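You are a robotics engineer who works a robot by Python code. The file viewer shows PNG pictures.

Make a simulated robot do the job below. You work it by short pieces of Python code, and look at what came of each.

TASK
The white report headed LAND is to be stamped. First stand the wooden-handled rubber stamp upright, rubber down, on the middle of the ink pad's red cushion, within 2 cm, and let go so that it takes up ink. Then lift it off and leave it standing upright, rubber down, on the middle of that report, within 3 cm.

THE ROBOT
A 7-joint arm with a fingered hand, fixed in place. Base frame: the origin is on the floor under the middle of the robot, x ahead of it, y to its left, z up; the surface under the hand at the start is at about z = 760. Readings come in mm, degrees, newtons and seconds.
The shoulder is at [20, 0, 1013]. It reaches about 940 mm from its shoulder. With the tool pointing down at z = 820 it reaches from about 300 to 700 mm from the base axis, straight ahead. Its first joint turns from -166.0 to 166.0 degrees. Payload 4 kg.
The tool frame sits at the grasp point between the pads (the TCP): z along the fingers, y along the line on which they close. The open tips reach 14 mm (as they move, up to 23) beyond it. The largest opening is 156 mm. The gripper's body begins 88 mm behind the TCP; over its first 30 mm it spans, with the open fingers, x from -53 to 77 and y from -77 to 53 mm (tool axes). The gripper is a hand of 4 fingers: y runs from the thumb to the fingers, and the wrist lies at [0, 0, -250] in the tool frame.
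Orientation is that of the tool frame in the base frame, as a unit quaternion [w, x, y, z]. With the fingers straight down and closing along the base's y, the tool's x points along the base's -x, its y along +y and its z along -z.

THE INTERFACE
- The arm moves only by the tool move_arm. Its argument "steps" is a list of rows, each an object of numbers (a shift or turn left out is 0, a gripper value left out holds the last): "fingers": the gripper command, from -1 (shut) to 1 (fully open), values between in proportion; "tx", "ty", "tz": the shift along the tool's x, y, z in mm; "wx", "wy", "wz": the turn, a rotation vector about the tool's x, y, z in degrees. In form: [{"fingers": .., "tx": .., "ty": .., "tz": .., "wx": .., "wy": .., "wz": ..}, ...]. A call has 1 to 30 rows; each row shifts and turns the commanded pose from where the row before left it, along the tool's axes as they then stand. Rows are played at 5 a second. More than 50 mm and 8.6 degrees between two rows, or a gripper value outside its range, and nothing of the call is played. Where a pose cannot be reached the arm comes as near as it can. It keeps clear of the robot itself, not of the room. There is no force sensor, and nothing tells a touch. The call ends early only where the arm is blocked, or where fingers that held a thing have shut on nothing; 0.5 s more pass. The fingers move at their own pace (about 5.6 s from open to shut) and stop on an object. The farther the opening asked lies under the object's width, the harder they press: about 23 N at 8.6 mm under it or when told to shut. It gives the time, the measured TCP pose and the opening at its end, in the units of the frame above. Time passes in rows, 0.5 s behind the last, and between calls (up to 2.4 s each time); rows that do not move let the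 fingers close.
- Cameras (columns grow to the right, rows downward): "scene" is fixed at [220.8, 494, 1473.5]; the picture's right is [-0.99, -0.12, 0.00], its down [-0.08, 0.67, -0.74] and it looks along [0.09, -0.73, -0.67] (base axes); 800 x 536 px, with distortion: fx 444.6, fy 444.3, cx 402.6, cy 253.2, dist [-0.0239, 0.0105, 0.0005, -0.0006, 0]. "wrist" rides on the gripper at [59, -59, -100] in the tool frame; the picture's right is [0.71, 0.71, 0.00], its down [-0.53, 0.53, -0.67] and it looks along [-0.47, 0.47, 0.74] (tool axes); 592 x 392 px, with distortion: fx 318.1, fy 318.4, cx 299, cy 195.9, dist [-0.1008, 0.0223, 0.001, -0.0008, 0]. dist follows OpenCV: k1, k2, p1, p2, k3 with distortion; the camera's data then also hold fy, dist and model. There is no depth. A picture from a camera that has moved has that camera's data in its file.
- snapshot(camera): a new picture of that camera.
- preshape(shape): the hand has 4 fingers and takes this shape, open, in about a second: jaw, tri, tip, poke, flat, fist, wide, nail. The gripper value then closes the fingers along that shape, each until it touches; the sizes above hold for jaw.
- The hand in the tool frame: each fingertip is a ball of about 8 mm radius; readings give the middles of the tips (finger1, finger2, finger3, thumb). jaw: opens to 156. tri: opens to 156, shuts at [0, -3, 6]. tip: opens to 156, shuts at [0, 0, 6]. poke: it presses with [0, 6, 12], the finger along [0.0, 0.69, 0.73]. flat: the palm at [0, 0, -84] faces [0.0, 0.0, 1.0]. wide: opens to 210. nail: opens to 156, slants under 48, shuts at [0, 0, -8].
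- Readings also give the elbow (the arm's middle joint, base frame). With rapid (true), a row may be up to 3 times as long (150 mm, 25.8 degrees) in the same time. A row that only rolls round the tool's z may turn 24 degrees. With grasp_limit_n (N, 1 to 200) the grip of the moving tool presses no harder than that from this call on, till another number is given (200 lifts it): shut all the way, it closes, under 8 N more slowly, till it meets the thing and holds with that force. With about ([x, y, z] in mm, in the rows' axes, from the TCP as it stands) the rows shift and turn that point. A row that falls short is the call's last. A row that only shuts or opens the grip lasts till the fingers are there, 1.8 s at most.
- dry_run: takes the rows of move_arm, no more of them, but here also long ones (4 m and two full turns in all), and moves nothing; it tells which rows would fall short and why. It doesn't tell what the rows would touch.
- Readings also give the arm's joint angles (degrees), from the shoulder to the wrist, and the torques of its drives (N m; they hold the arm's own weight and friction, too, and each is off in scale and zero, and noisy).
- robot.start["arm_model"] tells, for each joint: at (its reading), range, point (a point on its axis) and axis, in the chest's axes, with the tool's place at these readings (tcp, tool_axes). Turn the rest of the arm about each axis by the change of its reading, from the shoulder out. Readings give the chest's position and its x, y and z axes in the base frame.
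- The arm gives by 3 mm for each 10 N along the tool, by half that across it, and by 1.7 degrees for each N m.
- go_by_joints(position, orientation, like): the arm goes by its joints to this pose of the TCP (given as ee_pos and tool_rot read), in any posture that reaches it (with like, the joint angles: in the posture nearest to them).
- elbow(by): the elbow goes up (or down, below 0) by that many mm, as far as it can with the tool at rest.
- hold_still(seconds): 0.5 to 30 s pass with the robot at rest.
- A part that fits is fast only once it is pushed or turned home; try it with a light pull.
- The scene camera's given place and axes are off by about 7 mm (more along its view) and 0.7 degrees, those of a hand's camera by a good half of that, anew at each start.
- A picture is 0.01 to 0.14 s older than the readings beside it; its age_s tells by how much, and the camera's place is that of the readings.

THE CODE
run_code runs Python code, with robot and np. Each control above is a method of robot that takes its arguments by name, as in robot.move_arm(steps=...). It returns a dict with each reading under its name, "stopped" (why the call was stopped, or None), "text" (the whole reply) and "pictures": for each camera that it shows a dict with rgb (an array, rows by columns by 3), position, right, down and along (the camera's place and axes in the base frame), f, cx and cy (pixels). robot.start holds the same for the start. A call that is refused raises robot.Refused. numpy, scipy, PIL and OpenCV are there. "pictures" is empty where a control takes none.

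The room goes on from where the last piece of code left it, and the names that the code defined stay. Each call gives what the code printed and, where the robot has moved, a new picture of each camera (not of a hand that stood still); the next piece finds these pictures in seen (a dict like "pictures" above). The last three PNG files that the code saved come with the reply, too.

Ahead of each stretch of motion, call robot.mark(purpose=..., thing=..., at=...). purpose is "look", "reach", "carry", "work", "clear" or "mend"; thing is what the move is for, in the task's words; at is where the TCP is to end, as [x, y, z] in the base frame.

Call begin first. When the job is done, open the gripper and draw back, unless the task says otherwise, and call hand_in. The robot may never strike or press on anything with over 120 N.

Request:
begin()

```text
The code runs in /workdir/runs/start0.
t: 0.0
ee_pos: [6.6, -480.6, 1003.9]
tool_rot: [0.0, 0.0, 1.0, 0.0]
width: 155.8
shape: jaw
fingertips: [[85.7, 0.9, 5.7], [0.1, 86.0, 6.0], [-86.6, -0.6, 6.1], [0.5, -85.6, 6.1]]
joint angles: [-31.4, -44.4, -92.5, 91.4, 135.6, -87.2, 30.6]
joint torques: [-0.21, 12.03, 6.43, -5.02, -0.13, 0.04, -0.02]
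elbow: [-157.1, -150.6, 1246.8]
chest position: [-0.5, 0.5, 1012.8]
chest axes: [[1.0, 0.0, 0.0], [0.0, 1.0, 0.0], [0.0, 0.0, 1.0]]
at 0 s; pictures: scene, wrist
```

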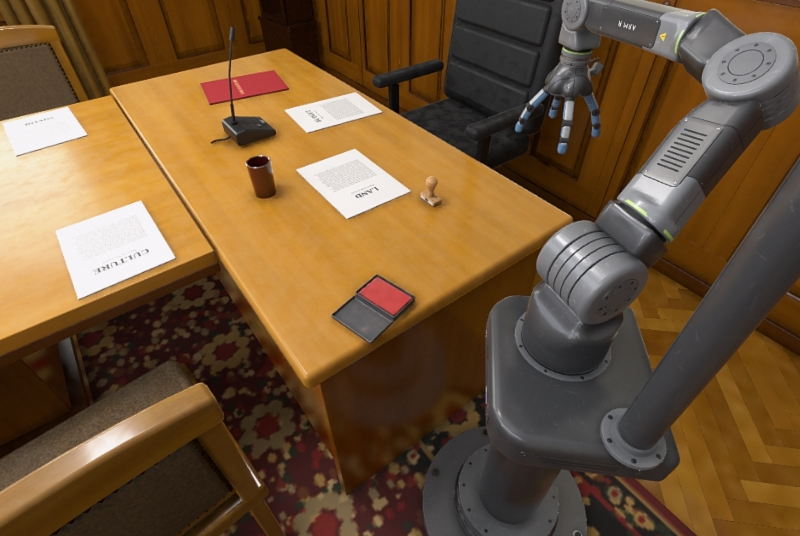

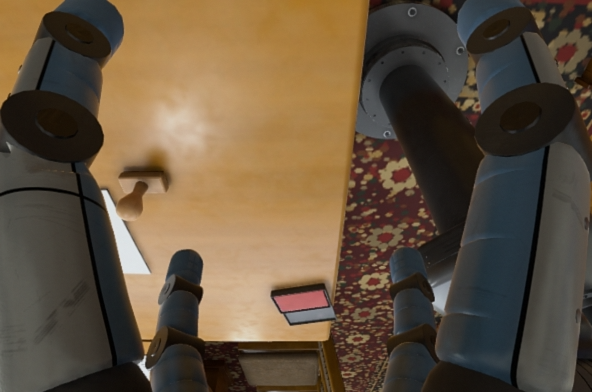

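```python
import numpy as np, cv2
from PIL import Image
S=robot.start
print(S.keys())
for k,v in S.items():
    if k not in('pictures','text'): print(k,v)
for c,p in S['pictures'].items():
    print(c,{k:v for k,v in p.items() if k!='rgb'})
def crop(p,box,s,name):
    im=Image.fromarray(p['rgb']).crop(box)
    im=im.resize((im.width*s,im.height*s),Image.LANCZOS); im.save(name)
sc=S['pictures']['scene']; wr=S['pictures']['wrist']
crop(sc,(280,130,460,230),6,'a.png')
crop(sc,(320,260,430,350),8,'b.png')
crop(wr,(90,150,350,340),4,'c.png')
```

```text
dict_keys(['stopped', 'text', 't', 'ee_pos', 'tool_rot', 'width', 'shape', 'fingertips', 'joint angles', 'joint torques', 'elbow', 'chest position', 'chest axes', 'pictures', 'arm_model'])
stopped None
t 0.0
ee_pos [6.6, -480.6, 1003.9]
tool_rot [0.0, 0.0, 1.0, 0.0]
width 155.8
shape jaw
fingertips [[85.7, 0.9, 5.7], [0.1, 86.0, 6.0], [-86.6, -0.6, 6.1], [0.5, -85.6, 6.1]]
joint angles [-31.4, -44.4, -92.5, 91.4, 135.6, -87.2, 30.6]
joint torques [-0.21, 12.03, 6.43, -5.02, -0.13, 0.04, -0.02]
elbow [-157.1, -150.6, 1246.8]
chest position [-0.5, 0.5, 1012.8]
chest axes [[1.0, 0.0, 0.0], [0.0, 1.0, 0.0], [0.0, 0.0, 1.0]]
arm_model {'at': [-31.36, -44.36, -92.5, 91.36, 135.62, -87.24, 30.56], 'range': [[-164.0, 164.0], [-84.0, 118.0], [-147.0, 147.0], [2.0, 147.0], [-164.0, 164.0], [-115.0, 55.0], [-172.0, 172.0]], 'point': [[20.0, 0.0, -164.7], [20.0, 0.0, 0.0], [-38.3, -35.5, 69.9], [-156.0, -150.9, 231.7], [-118.7, -265.5, 252.8], [7.0, -478.7, 241.1], [7.0, -478.8, 171.1]], 'axis': [[0.0, 0.0, -1.0], [-0.5204, 0.8539, 0.0], [-0.597, -0.3638, 0.715], [0.6327, 0.3345, 0.6984], [0.5073, -0.8605, -0.0474], [-0.8614, -0.5079, 0.0002], [0.0002, -0.0008, -1.0]], 'slides': [False, False, False, False, False, False, False], 'tcp': [7.0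, -478.9, -9.3], 'tool_axes': [[-1.0, 0.0006, -0.0002], [0.0006, 1.0, -0.0008], [0.0002, -0.0008, -1.0]]}
scene {'position': array([ 220.8,  494. , 1473.5]), 'right': array([-0.9922, -0.1245,  0.    ]), 'down': array([-0.0836,  0.6666, -0.7407]), 'along': array([ 0.0922, -0.7349, -0.6718]), 'f': 444.6, 'cx': 402.6, 'cy': 253.2, 'fy': 444.3, 'dist': array([-0.0239,  0.0105,  0.0005, -0.0006,  0.    ]), 'model': 'radial', 'age_s': 0.064}
wrist {'position': array([ -51.7, -537. , 1103.2]), 'right': array([-0.7062,  0.708 , -0.0011]), 'down': array([0.5271, 0.5267, 0.6669]), 'along': array([ 0.4728,  0.4704, -0.7451]), 'f': 318.1, 'cx': 299.0, 'cy': 195.9, 'fy': 318.4, 'dist': array([-0.1008,  0.0223,  0.001 , -0.0008,  0.    ]), 'model': 'radial', 'age_s': 0.086}
at 0 s; pictures: a.png, b.png, c.png
```

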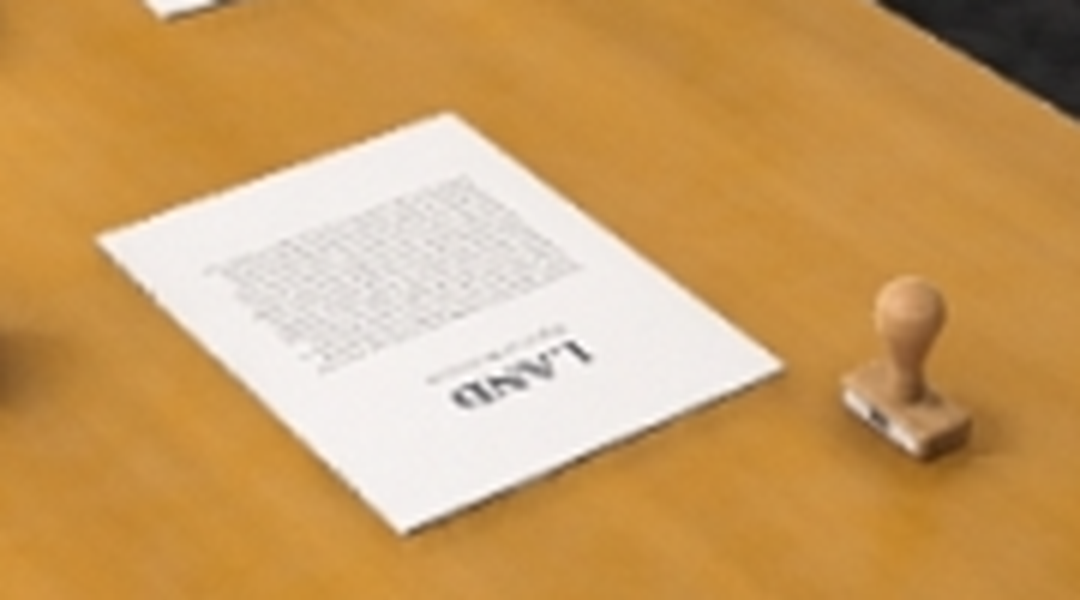

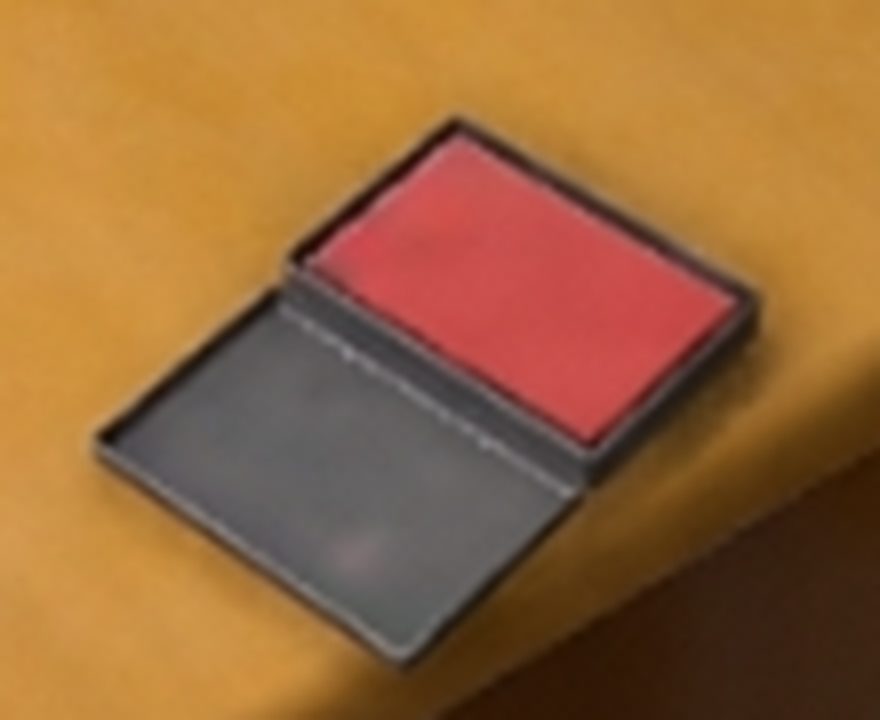

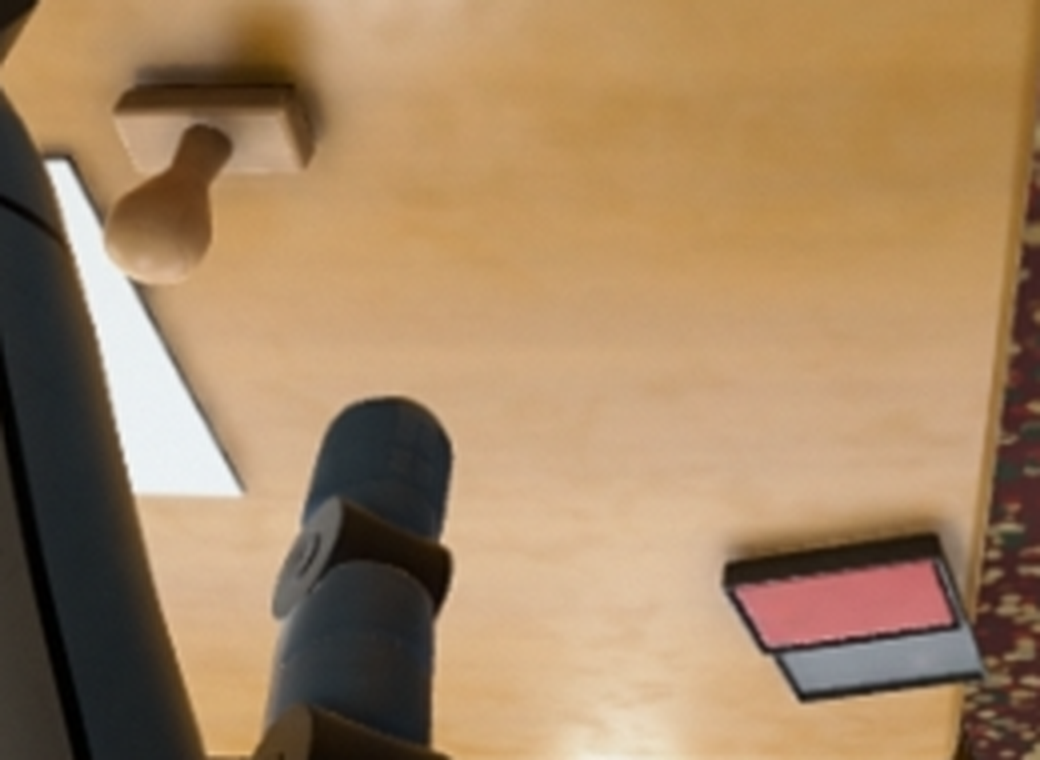

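```python
def ray(p,uv):
    K=np.array([[p['f'],0,p['cx']],[0,p['fy'],p['cy']],[0,0,1]])
    x=cv2.undistortPointsIter(np.array([[uv]],float),K,np.array(p['dist']),None,None,(3,50,1e-9))[0,0]
    d=x[0]*p['right']+x[1]*p['down']+p['along']
    return np.array(p['position'],float),d/np.linalg.norm(d)
def onz(p,uv,z):
    o,d=ray(p,uv); return o+d*(z-o[2])/d[2]
def tri(*obs):
    A=np.zeros((3,3));b=np.zeros(3);rs=[]
    for p,uv in obs:
        o,d=ray(p,uv);M=np.eye(3)-np.outer(d,d);A+=M;b+=M@o;rs.append((M,o))
    X=np.linalg.solve(A,b)
    return X.round(1),[round(float(np.linalg.norm(M@(X-o))),1) for M,o in rs]
def proj(p,X):
    K=np.array([[p['f'],0,p['cx']],[0,p['fy'],p['cy']],[0,0,1]])
    R=np.array([p['right'],p['down'],p['along']])
    Xc=(np.atleast_2d(X)-p['position'])@R.T
    return cv2.projectPoints(Xc,np.zeros(3),np.zeros(3),K,np.array(p['dist']))[0][:,0]
def un(box,s): return lambda u,v:(box[0]+(u+.5)/s-.5,box[1]+(v+.5)/s-.5)
A=un((280,130),6);B=un((320,260),8);C=un((90,150),4)
print('knob',tri((sc,A(910,312)),(wr,C(158,234))))
print('paper c1',tri((sc,A(787,367)),(wr,C(68,157))))
print('paper c2',tri((sc,A(403,533)),(wr,C(243,495))))
for a,b in [((460,135),(734,587)),((738,300),(932,559)),((590,440),(955,624)),((310,264),(768,650))]:
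    print('pad',tri((sc,B(*a)),(wr,C(*b))), onz(sc,B(*a),772).round(1), onz(wr,C(*b),772).round(1))
P=[onz(sc,A(*q),761) for q in [(787,367),(403,533),(96,239),(449,112)]]
print(np.round(P,1),np.mean(P,0),[np.linalg.norm(P[i]-P[i-1]) for i in range(4)])
for q in [(841,380),(920,437),(972,413)]: print(onz(sc,A(*q),780))
for q in [(115,110),(280,108),(303,171),(137,171)]: print(onz(wr,C(*q),780))
crop(sc,(410,168,455,215),20,'a.png')
crop(wr,(105,155,180,230),12,'b.png')
crop(sc,(500,40,620,170),8,'c.png')
tips=np.array(S['fingertips'])*[-1,1,-1]+S['ee_pos']
print(proj(sc,tips),(proj(sc,tips)-[500,40]+.5)*8,proj(wr,tips))
```

```text
knob (array([ 272. , -497.2,  834.1]), [4.5, 4.5])
paper c1 (array([ 328.6, -529.2,  778.4]), [4.0, 4.0])
paper c2 (array([ 477.6, -387.9,  775.3]), [3.2, 3.2])
pad (array([ 365.8, -186. ,  780.2]), [4.3, 4.3]) [ 363.8 -190.1  772. ] [ 382.8 -176.2  772. ]
pad (array([ 283.7, -135.4,  779. ]), [4.4, 4.4]) [ 280.5 -138.5  772. ] [ 296.5 -126.2  772. ]
pad (array([315.5, -83.1, 779.5]), [4.3, 4.3]) [312.7 -86.2 772. ] [329.8 -71.6 772. ]
pad (array([ 397.7, -133.6,  780.8]), [5.0, 5.0]) [ 395.5 -137.1  772. ] [ 417.7 -121.1  772. ]
[[ 328.4 -549.1  761. ]
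 [ 480.2 -401.6  761. ]
 [ 686.1 -619.2  761. ]
 [ 536.  -767.6  761. ]] [ 507.66484155 -584.33916654  761.        ] [np.float64(301.38059033784543), np.float64(211.60479567431722), np.float64(299.58832213334296), np.float64(211.02185422057596)]
[ 300.00621812 -513.92841163  780.        ]
[ 261.02582283 -474.21847647  780.        ]
[ 239.2469906  -495.47329781  780.        ]
[ 299.92025654 -527.42880316  780.        ]
[ 258.97781142 -486.9509394   780.        ]
[ 278.4525232 -467.4335459  780.       ]
[ 320.73881691 -509.97782622  780.        ]
[[586.28004009 134.01854091]
 [552.73631143 150.10038073]
 [509.80354487 129.1966747 ]
 [544.004817   115.40159142]] [[694.24032071 756.14832731]
 [425.89049144 884.80304585]
 [ 82.42835897 717.57339762]
 [356.03853599 607.21273138]] [[492.05636228  21.22686055]
 [407.25729646 260.18421265]
 [185.66501846 260.10886418]
 [101.00441442  18.08498077]]
at 0 s; pictures: a.png, b.png, c.png
```

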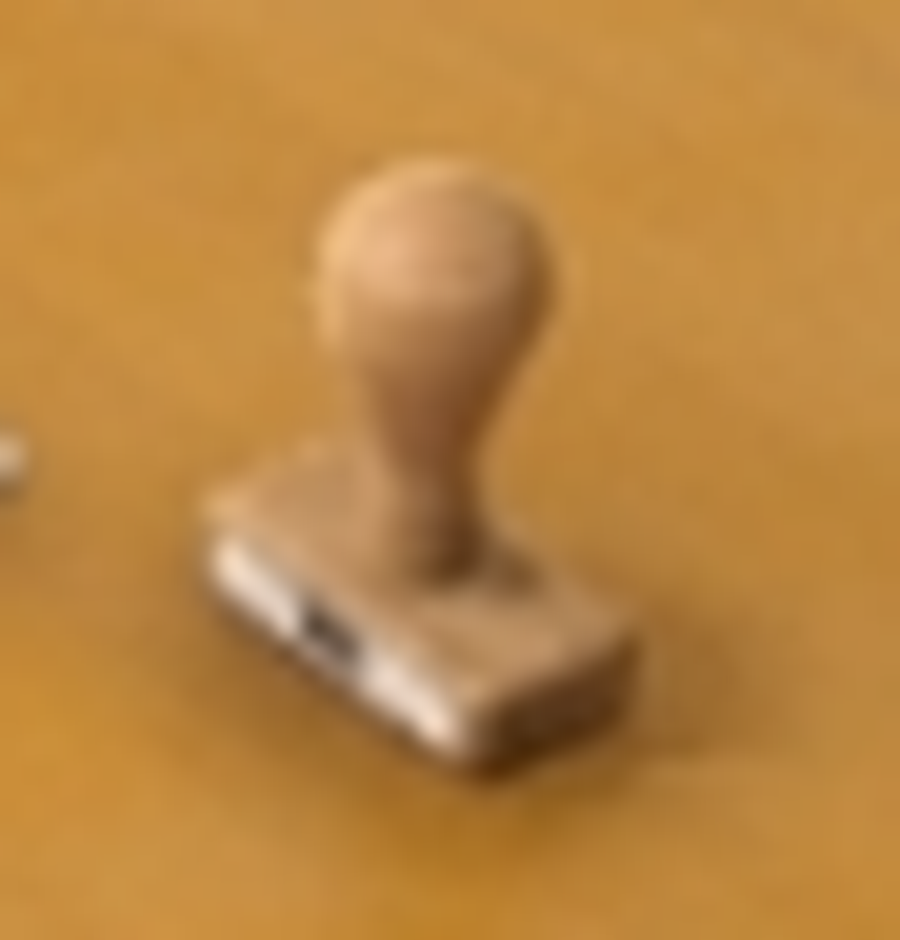

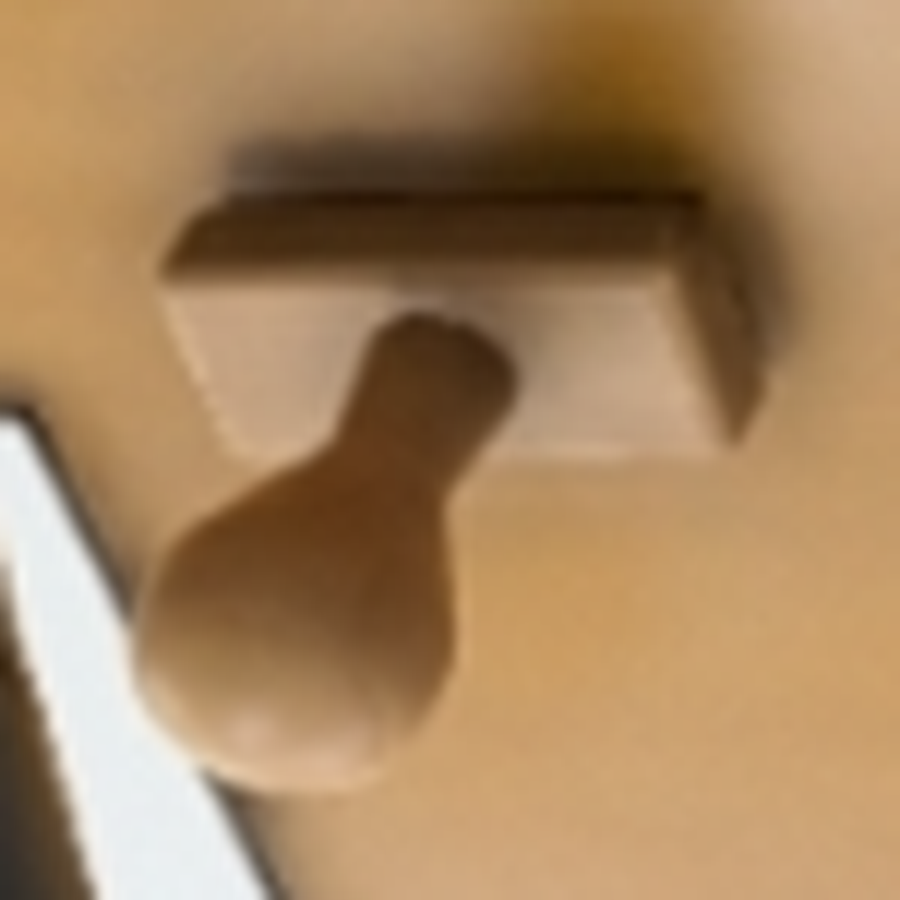

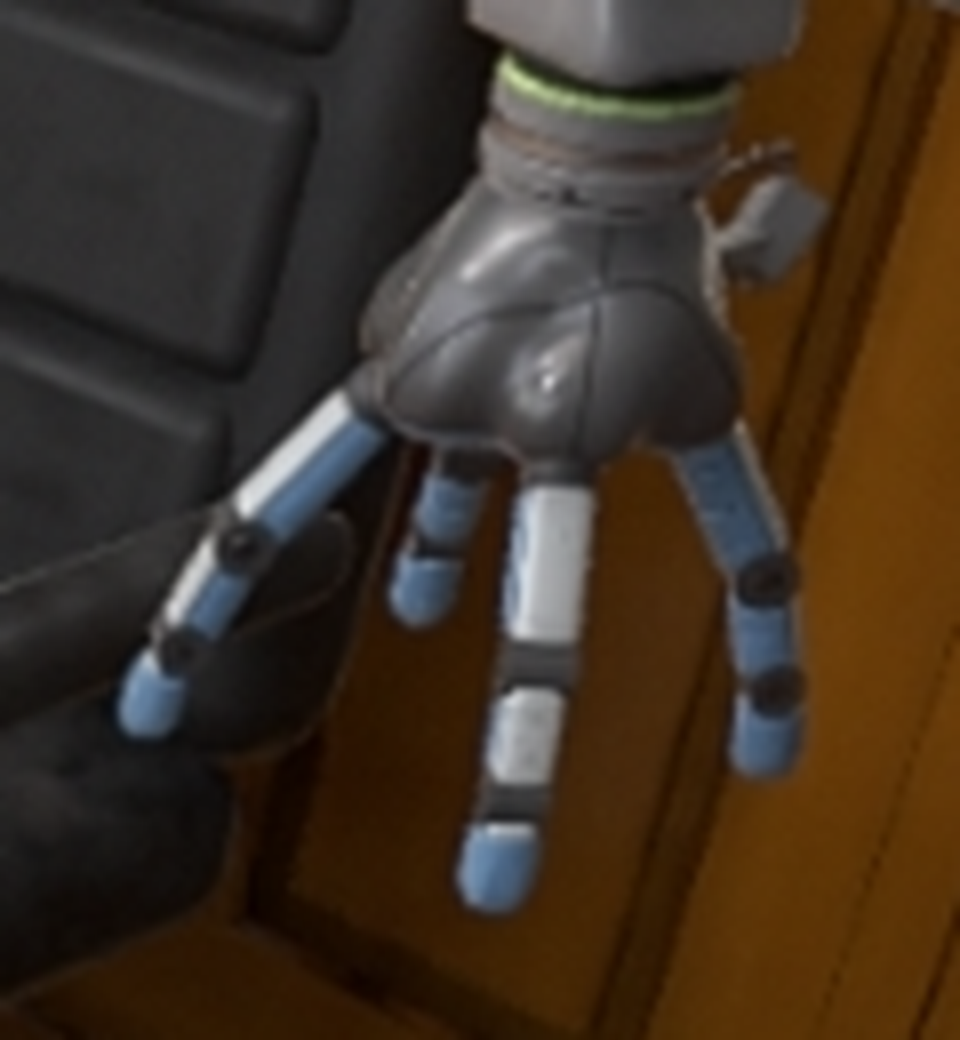

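```python
from scipy.spatial.transform import Rotation as Rot
from scipy.optimize import least_squares
def Rq(q): return Rot.from_quat([q[1],q[2],q[3],q[0]]).as_matrix()
crop(wr,(150,235,230,305),12,'a.png')
crop(wr,(370,235,450,305),12,'b.png')
crop(wr,(262,275,345,332),12,'c.png')
R0=Rq(S['tool_rot']);p0=np.array(S['ee_pos'])
def lean(az,ang):
    # start orientation leaned outward along -45 deg, then yawed so that the lean points along az
    d=np.array([np.cos(np.radians(-45)),np.sin(np.radians(-45)),0])
    ax=np.cross([0,0,-1],d)
    return Rot.from_euler('z',az+45,degrees=True).as_matrix()@Rot.from_rotvec(ax*np.radians(ang)).as_matrix()@R0
def row(pa,Ra,pb,Rb,f=None):
    t=Ra.T@(np.array(pb)-pa); w=np.degrees(Rot.from_matrix(Ra.T@Rb).as_rotvec())
    r=dict(tx=t[0],ty=t[1],tz=t[2],wx=w[0],wy=w[1],wz=w[2]); r={k:round(float(v),3) for k,v in r.items()}
    if f is not None: r['fingers']=float(f)
    return r
for ang in (15,20,25,30,35):
    W=[(p0,R0),(np.array([282,-497,828.]),lean(-45,ang)),(np.array([282,-497,880.]),lean(-45,ang)),(np.array([350,-130,880.]),lean(-32,ang)),(np.array([350,-130,838.]),lean(-32,ang)),(np.array([350,-130,880.]),lean(-32,ang)),(np.array([525,-578,870.]),lean(-46,ang)),(np.array([525,-578,828.]),lean(-46,ang))]
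    rows=[row(*W[i],*W[i+1]) for i in range(len(W)-1)]
    try: print(ang,robot.dry_run(steps=rows)['text'])
    except robot.Refused as e: print(ang,e)
```

```text
15 would fall short: row 6, 7 (row 6: the arm is stretched; short by 19.0 mm and 1.0 degrees; no clear posture reaches the last pose from here; it does with the tool turned by [-11.0, -10.0, 0.0] degrees about the base axes)
fingertips at the last pose, as now bent (base frame): [[442.0, -578.0, 807.0], [529.0, -493.0, 807.0], [611.0, -578.0, 838.0], [524.0, -662.0, 838.0]]
20 every row is in reach
fingertips at the last pose, as now bent (base frame): [[443.0, -579.0, 802.0], [531.0, -495.0, 802.0], [610.0, -577.0, 843.0], [523.0, -662.0, 843.0]]
25 would fall short: row 3, 4 (row 3: joint 4 at its end (1 is at the shoulder); short by 12.0 mm and 1.0 degrees; another posture of the arm reaches the last pose)
fingertips at the last pose, as now bent (base frame): [[445.0, -581.0, 797.0], [533.0, -497.0, 797.0], [609.0, -576.0, 849.0], [522.0, -660.0, 849.0]]
30 would fall short: row 3, 4, 5 (row 3: joint 4 at its end (1 is at the shoulder); short by 91.0 mm and 4.0 degrees; another posture of the arm reaches the last pose)
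fingertips at the last pose, as now bent (base frame): [[447.0, -583.0, 793.0], [535.0, -499.0, 793.0], [608.0, -575.0, 853.0], [520.0, -659.0, 853.0]]
35 would fall short: row 3, 4, 5, 6 (row 3: joint 4 at its end (1 is at the shoulder); short by 137.0 mm and 5.0 degrees; another posture of the arm reaches the last pose)
fingertips at the last pose, as now bent (base frame): [[449.0, -586.0, 789.0], [537.0, -501.0, 788.0], [606.0, -573.0, 858.0], [519.0, -657.0, 858.0]]
at 0 s; pictures: scene, wrist, a.png, b.png, c.png
```

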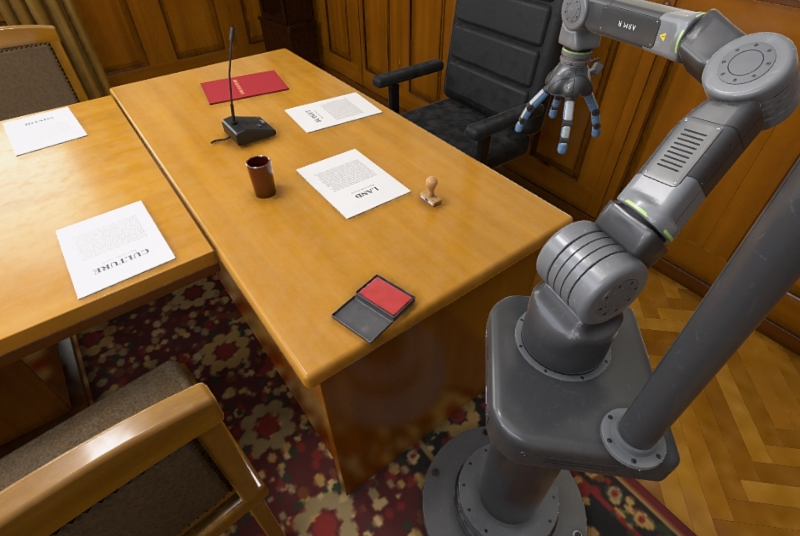

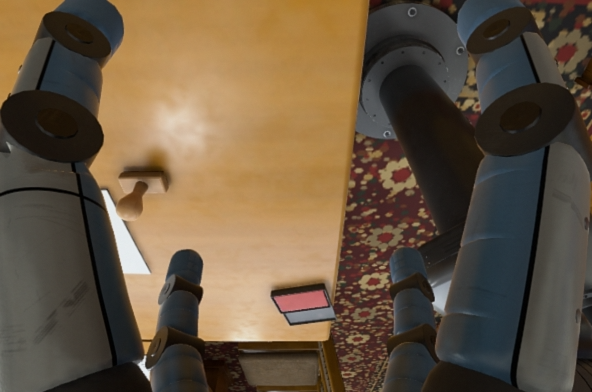

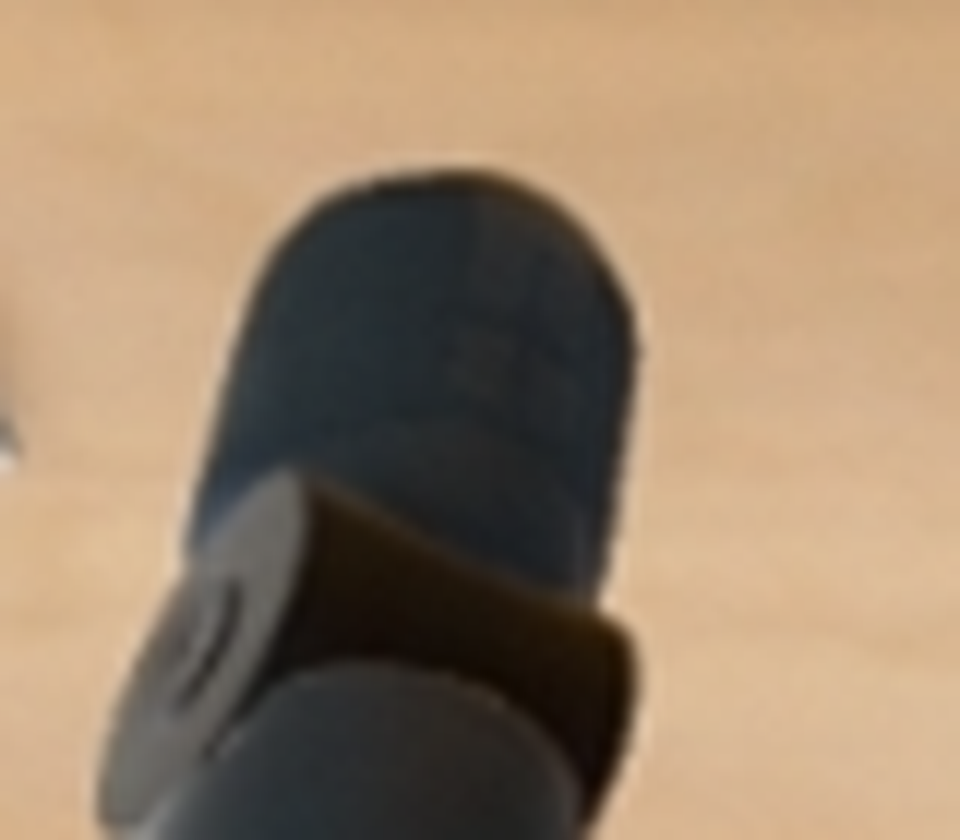

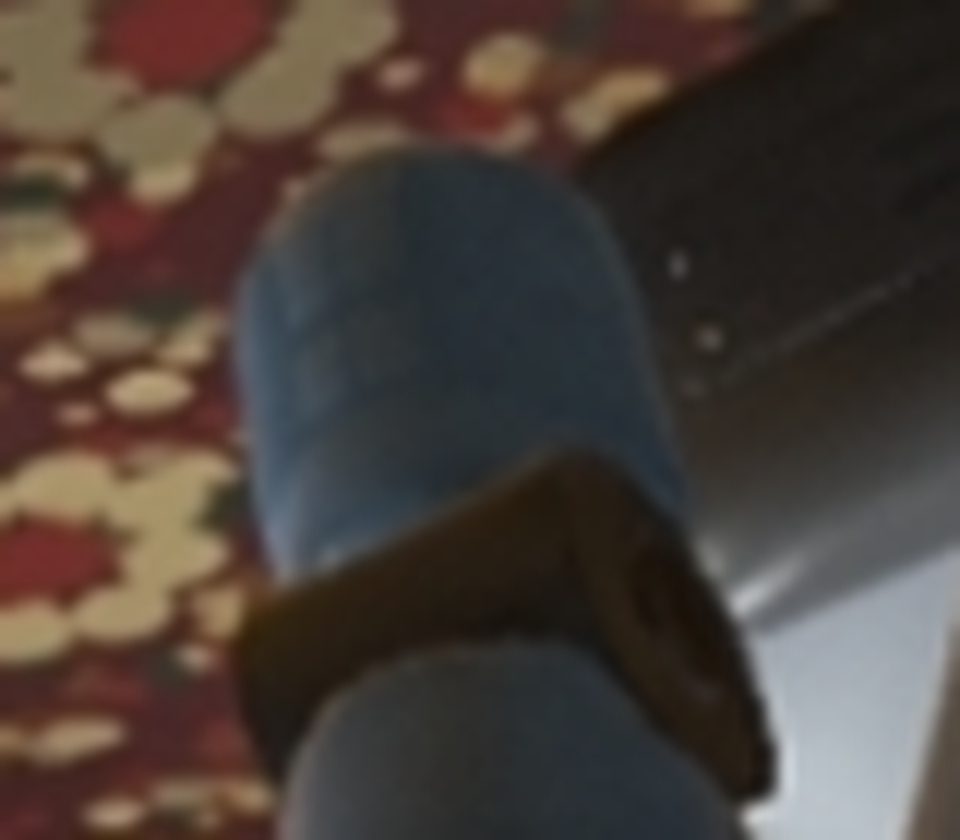

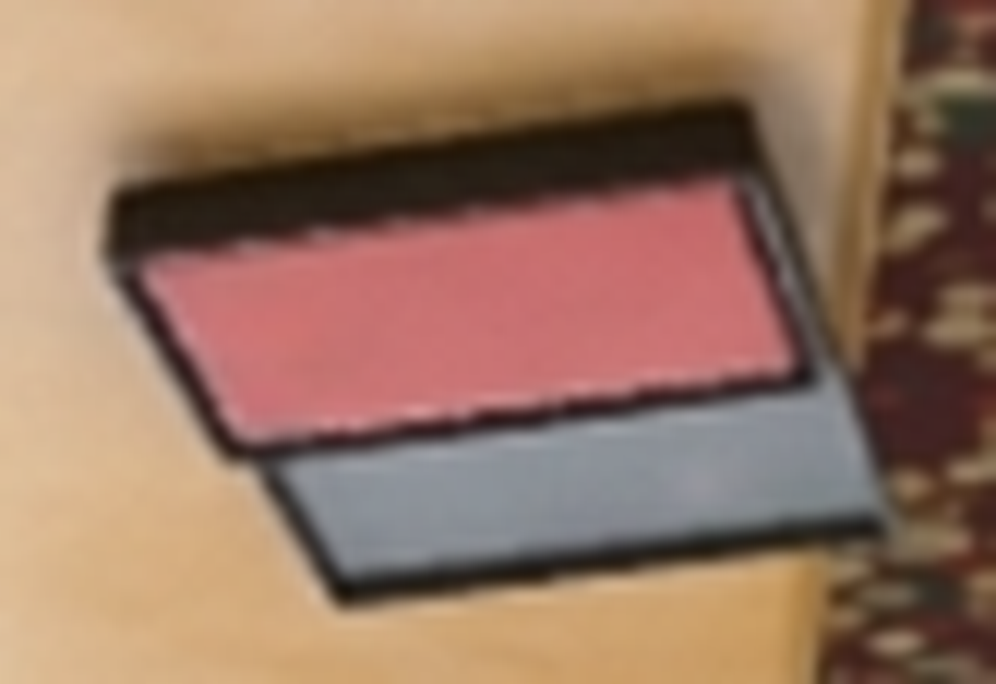

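```python
def corr(p,x):
    q=dict(p); R=np.array([p['right'],p['down'],p['along']]).T
    q['position']=np.array(p['position'])+R@x[:3]
    R2=R@Rot.from_rotvec(np.radians(x[3:6])).as_matrix()
    q['right'],q['down'],q['along']=R2.T; return q
D=un((500,40),8); E=un((262,275),12); F=un((410,168),20); G=un((105,155),12)
# obs: (cam, pic, name or xyz, uv, sigma)
OBS=[]
for t,uv in zip(tips,[(766,748),(497,879),(149,711),(420,599)]): OBS.append(('s',sc,t,D(*uv),0.8))
OBS+= [('w',wr,tips[2],un((150,235),12)(447,345),2.5),('w',wr,tips[1],un((370,235),12)(432,320),2.5)]
for n,q in zip(['p0','p1','p2','p3'],[(787,367),(403,533),(96,239),(449,112)]): OBS.append(('s',sc,n,A(*q),0.5))
OBS+=[('w',wr,'p0',C(68,158),0.6),('w',wr,'p1',C(243,495),0.6)]
for n,a,b in zip(['c0','c1','c2','c3'],[(460,133),(740,300),(590,442),(308,264)],[(135,262),(730,178),(798,372),(240,445)]):
    OBS+=[('s',sc,n,B(*a),0.5),('w',wr,n,E(*b),0.6)]
OBS+=[('s',sc,'k',F(436,275),0.5),('w',wr,'k',G(295,645),0.8)]
OBS+=[('w',wr,n,G(*q),0.7) for n,q in zip(['b0','b1','b2','b3'],[(160,277),(668,270),(735,455),(238,462)])]
OBS+=[('s',sc,n,F(*q),0.7) for n,q in zip(['b1','b2','b3'],[(640,625),(470,700),(200,505)])]
def rect(c,a,l,w,z):
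    u=np.array([np.cos(np.radians(a)),np.sin(np.radians(a)),0]);v=np.array([-u[1],u[0],0]);c=np.array([c[0],c[1],z])
    return [c+u*l/2-v*w/2,c-u*l/2-v*w/2,c-u*l/2+v*w/2,c+u*l/2+v*w/2]
def pts(x):
    P={}
    r=rect(x[12:14],*x[14:18]); P.update(p3=r[0],p0=r[1],p1=r[2],p2=r[3])
    r=rect(x[18:20],*x[20:24]); P.update(c0=r[0],c1=r[1],c2=r[2],c3=r[3])
    r=rect(x[24:26],*x[26:30]); P.update(b0=r[0],b1=r[1],b2=r[2],b3=r[3])
    P['k']=np.array([x[24],x[25],x[30]]); return P
x0=np.r_[np.zeros(12),515,-580,-46,297,210,762, 345,-132,-32,96,61,775, 280,-497,-45,58,30,780,830]
def res(x):
    P=pts(x);r=[]
    for c,p,n,uv,s in OBS:
        X=P[n] if isinstance(n,str) else n
        r+=list((proj(corr(p,x[:6] if c=='s' else x[6:12]),X)[0]-uv)/s)
    r+=list(x[:6]/[5,5,8,.5,.5,.5])+list(x[6:12]/[3,3,4,.3,.3,.3])+[(x[17]-762)/6]
    return np.array(r)
def fit():
    global X
    o=least_squares(res,x0);X=o.x;sd=np.sqrt(np.diag(np.linalg.inv(o.jac.T@o.jac)))
    for n,s in [('scene',slice(0,6)),('wrist',slice(6,12)),('paper',slice(12,18)),('pad',slice(18,24)),('stamp',slice(24,31))]: print(n,X[s].round(1),sd[s].round(1))
    print('cost',o.cost,len(o.fun)); print(o.fun.round(1))
np.set_printoptions(suppress=True,linewidth=150)
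fit()
scc=corr(sc,X[:6])
print('cup',onz(scc,(266,192),760),'knob dia',26.5/318*((pts(X)['k']-wr['position'])@wr['along'])*np.cos(np.radians(28))/0.92, 11.8/444.6*np.linalg.norm(pts(X)['k']-sc['position']))
```

```text
scene [-3.6 -1.1  0.6 -0.2 -0.7 -0.3] [4.  3.7 6.4 0.2 0.2 0.2]
wrist [ 0.2 -1.1 -1.3  0.1 -0.   0.2] [1.3 1.2 2.1 0.2 0.2 0.2]
paper [ 524.4 -565.7  -45.6  296.6  207.7  766.2] [3.7 3.3 0.3 3.5 1.7 2.5]
pad [ 351.7 -130.5  -31.    98.3   61.9  774.5] [2.6 2.8 0.5 1.1 1.1 2.4]
stamp [ 289.  -499.1  -45.1   59.4   27.4  778.5  823.9] [2.1 2.  1.  1.1 1.1 2.2 2. ]
cost 4.655809846529483 71
[-0.2  0.2 -0.5 -0.1 -0.2 -0.3  0.5 -0.1 -0.1 -0.4  0.4  0.2  0.1  0.2  0.2 -0.3 -0.5 -0.1  0.2  0.4  0.1  0.  -0.2 -0.   0.1  0.2  0.  -0.1  0.2
  0.  -0.3  0.5  0.1  0.1  0.1 -0.  -0.4 -0.3  0.3 -0.4 -0.5  0.2 -0.2  0.1 -0.3 -0.2 -0.1  0.1 -0.   0.3  0.7 -0.3 -0.1  0.2  0.8  0.1  0.1 -0.6
 -0.7 -0.2  0.1 -0.4 -1.4 -0.7  0.1 -0.4 -0.3  0.3 -0.1  0.5  0.7]
cup [ 751.1495758  -482.58415646  760.        ] knob dia 30.951042154387196 31.546724435657566
at 0 s; pictures: none, as the robot has not moved
```

```python
from scipy.spatial.transform import Slerp
ok={}
for ang in (19,20,21,22):
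    W=[(p0,R0),(np.array([289,-499,824.]),lean(-45,ang)),(np.array([289,-499,870.]),lean(-45,ang)),(np.array([352,-130,875.]),lean(-31,ang)),(np.array([352,-130,836.]),lean(-31,ang)),(np.array([352,-130,875.]),lean(-31,ang)),(np.array([524,-566,865.]),lean(-45.6,ang)),(np.array([524,-566,825.]),lean(-45.6,ang))]
    t=robot.dry_run(steps=[row(*W[i],*W[i+1]) for i in range(len(W)-1)])['text'];print(ang,t.splitlines()[0]);ok[ang]='every row' in t
LEAN=21 if ok[21] else 20
cur=[p0.copy(),R0.copy()]
def fv(w): return w/78-1
def bez(P,t):
    P=[np.array(p,float) for p in P]
    while len(P)>1: P=[a*(1-t)+b*t for a,b in zip(P,P[1:])]
    return P[0]
def path(p,R,n,via=(),f=None):
    P=[cur[0],*via,p]; ts=np.linspace(0,1,400); Q=np.array([bez(P,t) for t in ts])
    L=np.r_[0,np.cumsum(np.linalg.norm(np.diff(Q,axis=0),axis=1))]; L/=max(L[-1],1e-9)
    sl=Slerp([0,1],Rot.from_matrix([cur[1],R])); W=[tuple(cur)]
    for i in range(1,n+1):
        u=i/n; s=min(1,0.25*u+0.75*(3*u*u-2*u**3))
        W.append((bez(P,np.interp(s,L,ts)),sl(s).as_matrix()))
    return [row(*W[i],*W[i+1],f) for i in range(n)]
def show(r):
    for k in ('stopped','t','ee_pos','tool_rot','width','fingertips','joint angles','joint torques','elbow'): print(k,r.get(k))
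def go(p,R,n,via=(),f=None,**kw):
    r=robot.move_arm(steps=path(p,R,n,via,f),**kw); cur[:]=[np.array(p,float),R]; show(r); print('cmd',cur[0].round(1)); return r
K=pts(X)['k']; Rg=lean(-45,LEAN); pre=K-Rg[:,2]*60
robot.mark(purpose='reach',thing='wooden-handled rubber stamp',at=[float(v) for v in pre])
r1=go(pre,Rg,12,via=[pre-Rg[:,2]*90],f=fv(72))
```

```text
19 every row is in reach
20 every row is in reach
21 every row is in reach
22 every row is in reach
stopped None
t 3.0
ee_pos [273.8, -483.0, 878.3]
tool_rot [0.128, 0.002, 0.983, -0.129]
width 72.6
fingertips [[43.2, -0.3, 5.2], [0.9, 43.5, 6.1], [-43.1, 1.1, 5.5], [-0.2, -44.2, 5.9]]
joint angles [-58.4, -46.3, -105.3, 107.0, 123.2, -47.6, 65.1]
joint torques [-0.52, 11.82, 6.65, -4.78, -0.35, 0.47, 0.01]
elbow [-76.7, -225.4, 1230.2]
cmd [ 273.8 -483.9  880. ]
at 3 s; pictures: scene, wrist
```

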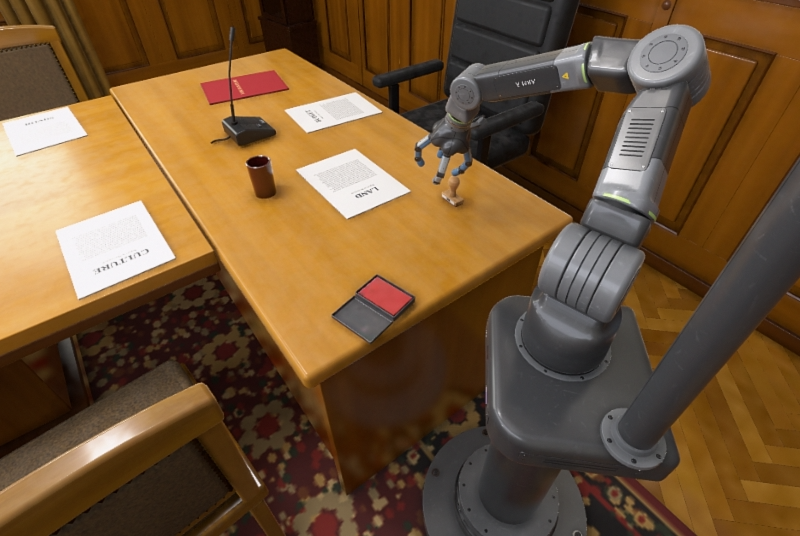

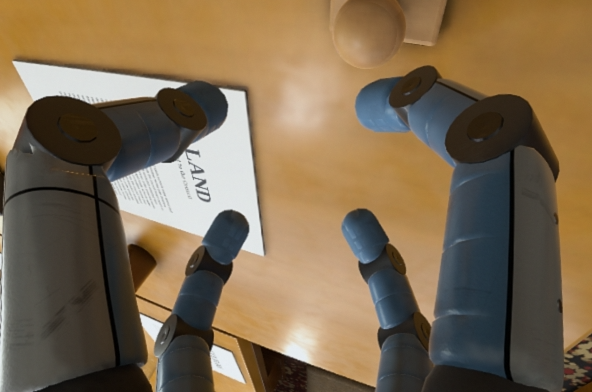

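```python
s1=seen['scene'];w1=seen['wrist']
print(r1['text'])
s1b=robot.snapshot(camera='scene');w1b=robot.snapshot(camera='wrist');print(s1b.get('t'),w1b.get('t'),w1b['text'])
s1b=s1b['pictures']['scene'];w1b=w1b['pictures']['wrist']
print({k:v for k,v in w1.items() if k!='rgb'});print({k:v for k,v in w1b.items() if k!='rgb'})
crop(s1b,(405,130,490,215),12,'a.png')
crop(w1b,(310,0,470,100),7,'b.png')
crop(w1b,(0,0,592,392),2,'c.png')
```

```text
t: 3.0
ee_pos: [273.8, -483.0, 878.3]
tool_rot: [0.128, 0.002, 0.983, -0.129]
width: 72.6
shape: jaw
fingertips: [[43.2, -0.3, 5.2], [0.9, 43.5, 6.1], [-43.1, 1.1, 5.5], [-0.2, -44.2, 5.9]]
joint angles: [-58.4, -46.3, -105.3, 107.0, 123.2, -47.6, 65.1]
joint torques: [-0.52, 11.82, 6.65, -4.78, -0.35, 0.47, 0.01]
elbow: [-76.7, -225.4, 1230.2]
joints allow a turn about the tool's z of: [130.0, -240.0]
chest position: [-0.5, 0.5, 1012.8]
chest axes: [[1.0, 0.0, 0.0], [0.0, 1.0, 0.0], [0.0, 0.0, 1.0]]
None None taken
{'position': array([ 189.8, -516.4,  972.9]), 'right': array([-0.6588,  0.6634, -0.3549]), 'down': array([0.3617, 0.6929, 0.6237]), 'along': array([ 0.6597,  0.2825, -0.6964]), 'f': 318.1, 'cx': 299.0, 'cy': 195.9, 'fy': 318.4, 'dist': array([-0.1008,  0.0223,  0.001 , -0.0008,  0.    ]), 'model': 'radial', 'age_s': 0.078}
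{'position': array([ 189.7, -516.4,  972.9]), 'right': array([-0.6587,  0.6633, -0.355 ]), 'down': array([0.3617, 0.693 , 0.6236]), 'along': array([ 0.6597,  0.2824, -0.6964]), 'f': 318.1, 'cx': 299.0, 'cy': 195.9, 'fy': 318.4, 'dist': array([-0.1008,  0.0223,  0.001 , -0.0008,  0.    ]), 'model': 'radial', 'age_s': 0.077}
at 3 s; pictures: a.png, b.png, c.png
```

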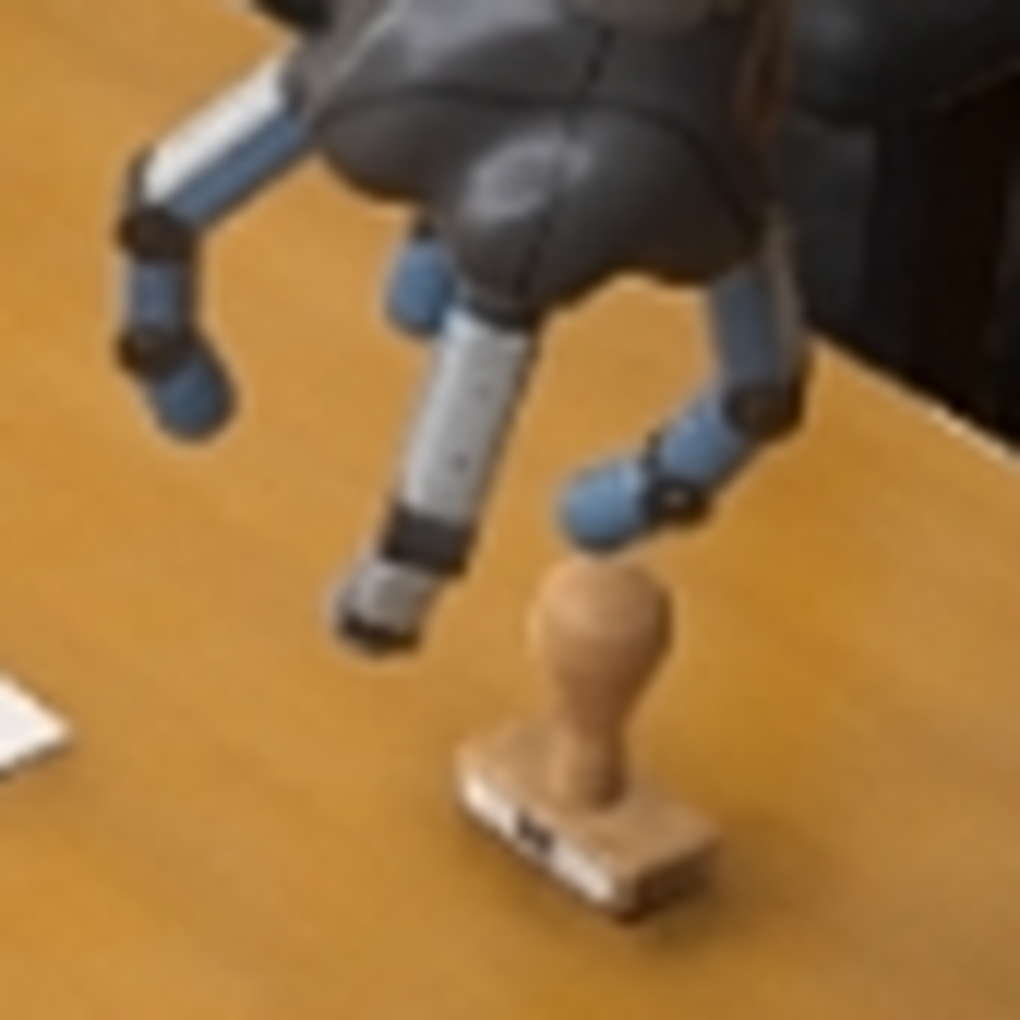

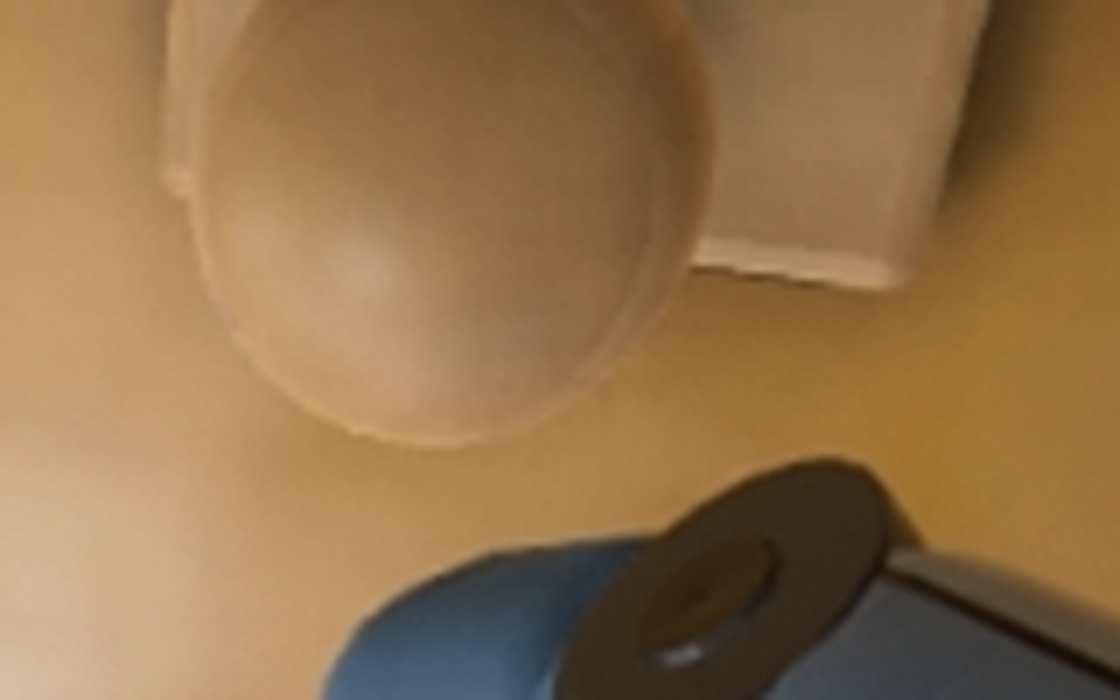

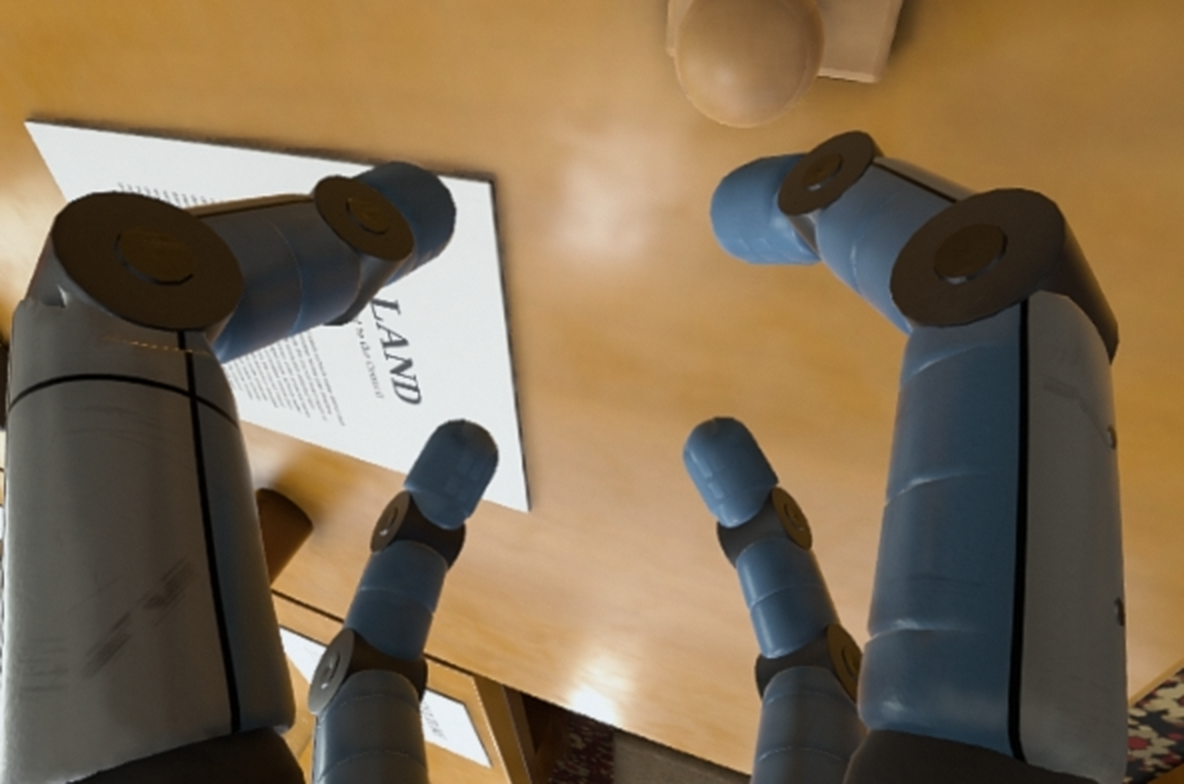

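```python
H=un((405,130),12);I=un((310,0),7);J=un((0,0),2)
R1=Rq(r1['tool_rot']);p1=np.array(r1['ee_pos'])
print('cam in tool',R0.T@(wr['position']-p0),R1.T@(w1['position']-p1))
t1=np.array([[43.6,0,6],[0,43.6,6],[-43.6,0,6],[0,-43.6,6]])@R1.T+p1
OBS+=[('s',sc,t1[0],H(600,510),.7),('s',sc,t1[2],H(194,400),.7),('s',sc,t1[3],H(424,297),.7)]
OBS+=[('w',w1,t1[0],J(756,213),2.5),('w',w1,t1[1],J(716,450),2),('w',w1,t1[2],J(465,451),2),('w',w1,t1[3],J(410,212),2.5)]
OBS+=[('w',w1,'p3',J(24,121),.6),('w',w1,'p0',J(491,182),.6),('w',w1,'p1',J(528,511),.6)]
OBS+=[('w',w1,'K',I(452,175),1.5),('s',sc,'K',H(601,622),.5)]
OBS+=[('w',w1,'B2',I(900,283),1),('w',w1,'B3',I(163,192),1)]
OBS+=[('s',sc,n,H(*q),0.7) for n,q in zip(['B1','B2','B3'],[(722,838),(628,885),(455,757)])]
pts0=pts
def pts(x):
    P=pts0(x)
    if len(x)>31:
        r=rect(x[31:33],x[33],*x[27:30]);P.update(B0=r[0],B1=r[1],B2=r[2],B3=r[3]);P['K']=np.array([x[31],x[32],x[30]])
    return P
x0=np.r_[X[:31],230,-500,-45]
fit()
K=pts(X)['K'];print(K,'in tool',R1.T@(K-p1),t1.round(1))
wc=corr(w1,X[6:12])
ds=np.array([ray(wc,I(*q))[1] for q in [(192,200),(235,330),(330,417),(440,447),(560,405),(660,310),(716,150),(205,90)]])
a=np.linalg.lstsq(ds,np.ones(len(ds)),rcond=None)[0];ang=np.arccos(1/np.linalg.norm(a));a/=np.linalg.norm(a)
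dist=np.linalg.norm(K-wc['position']);print('dia',2*dist*np.sin(ang),wc['position']+a*dist)
```

```text
cam in tool [ 58.3 -56.4 -99.3] [  58.34627856  -59.35356753 -100.96328936]
scene [-5.9 -1.4 -6.7 -0.4 -0.7 -0.5] [3.8 3.4 3.8 0.2 0.2 0.1]
wrist [ 2.6  0.1  1.1  0.2 -0.1  0.4] [0.5 0.6 1.  0.1 0.1 0.1]
paper [ 527.8 -564.6  -45.6  298.3  208.   762.4] [1.7 1.3 0.2 2.1 1.1 1.3]
pad [ 353.6 -127.6  -31.    98.8   62.2  771.6] [1.4 1.5 0.5 0.9 1.1 1.6]
stamp [ 290.6 -497.   -45.3   60.    27.6  775.   820.9] [1.1 0.9 0.9 0.7 0.8 1.2 1.2]
cost 16.764312787219403 105
[-0.2 -0.2 -0.4 -0.7  0.3 -1.   0.9 -0.6 -2.1 -0.5 -0.4 -0.1 -0.3  0.5  0.4 -0.1 -0.3 -0.6 -0.1  0.1 -0.6  0.4 -0.2 -0.   0.1  0.  -0.  -0.1 -0.
  0.  -0.3  0.2 -0.1  0.   0.4 -0.2 -0.3 -0.5  0.5 -0.3 -0.4  0.8 -0.4  0.2 -0.5 -0.3 -0.1 -0.1 -0.   0.2  0.5 -0.3 -0.1  0.8  0.8  0.6  0.1 -0.3
 -1.2  0.5  0.5  0.2 -0.4  1.8  0.1  0.1  0.4 -0.5 -0.  -0.2  1.3  0.9  0.4 -0.6 -0.2  0.1  0.7  0.3 -0.6  0.3  0.4  0.1  0.1  0.2  0.4 -0.1  0.
 -0.3  0.2 -0.8  0.2 -0.5 -1.2 -0.3 -0.8 -0.8 -1.4 -0.9  0.9  0.   0.3  0.6 -0.5  1.2  0.1]
[ 228.29955605 -506.76969267  820.92646236] in tool [ 59.17749779 -10.1292541   48.19163285] [[ 233.1 -485.8  861.7]
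 [ 276.9 -442.4  861.7]
 [ 317.5 -483.3  883.7]
 [ 273.7 -526.7  883.7]]
dia 31.673514184155614 [ 228.10196336 -506.84100983  820.87122974]
at 3 s; pictures: none, as the robot has not moved
```

```python
print('yaw',X[33])
AZ=float(np.clip(X[33],-52,-38)); Rg=lean(AZ,LEAN); Gp=K-Rg[:,2]*4+np.array([-.4,-.8,.8])
via=[Gp-Rg[:,2]*70,Gp-Rg[:,2]*55]
def clearance(rows,rad,Kc):
    p,R=cur[0].copy(),cur[1].copy();out=[]
    T=np.array([[rad,0,6],[0,rad,6],[-rad,0,6],[0,-rad,6],[rad+14,0,-7],[0,rad+14,-7],[-rad-14,0,-7],[0,-rad-14,-7]])
    for r in rows:
        p=p+R@[r['tx'],r['ty'],r['tz']];R=R@Rot.from_rotvec(np.radians([r['wx'],r['wy'],r['wz']])).as_matrix()
        out.append(np.linalg.norm(T@R.T+p-Kc,axis=1).min()-16-9)
    return np.round(out,1)
cl=clearance(path(Gp,Rg,30,via),43.6,K);print(cl)
assert cl.min()>12
robot.mark(purpose='reach',thing='wooden-handled rubber stamp',at=[float(v) for v in Gp])
r2=go(Gp,Rg,9,via=via)
```

```text
yaw -45.994376104589435
[22.1 22.2 22.4 22.8 23.3 24.2 25.2 26.6 28.3 30.2 32.2 34.3 36.3 37.6 37.8 36.5 34.4 31.9 29.4 26.7 24.3 22.3 20.7 19.5 18.6 18.1 17.8 17.6 17.6
 17.6]
stopped None
t 5.5
ee_pos [225.7, -506.0, 825.3]
tool_rot [0.127, 0.009, 0.983, -0.13]
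width 72.6
fingertips [[43.2, -0.3, 5.2], [0.9, 43.5, 6.1], [-43.1, 1.1, 5.5], [-0.2, -44.2, 5.9]]
joint angles [-55.2, -51.3, -110.6, 108.1, 117.7, -42.7, 62.9]
joint torques [-0.62, 13.34, 6.67, -4.23, -0.35, 0.47, 0.02]
elbow [-97.4, -234.5, 1206.6]
cmd [ 226.9 -506.5  825.5]
at 5 s; pictures: scene, wrist
```

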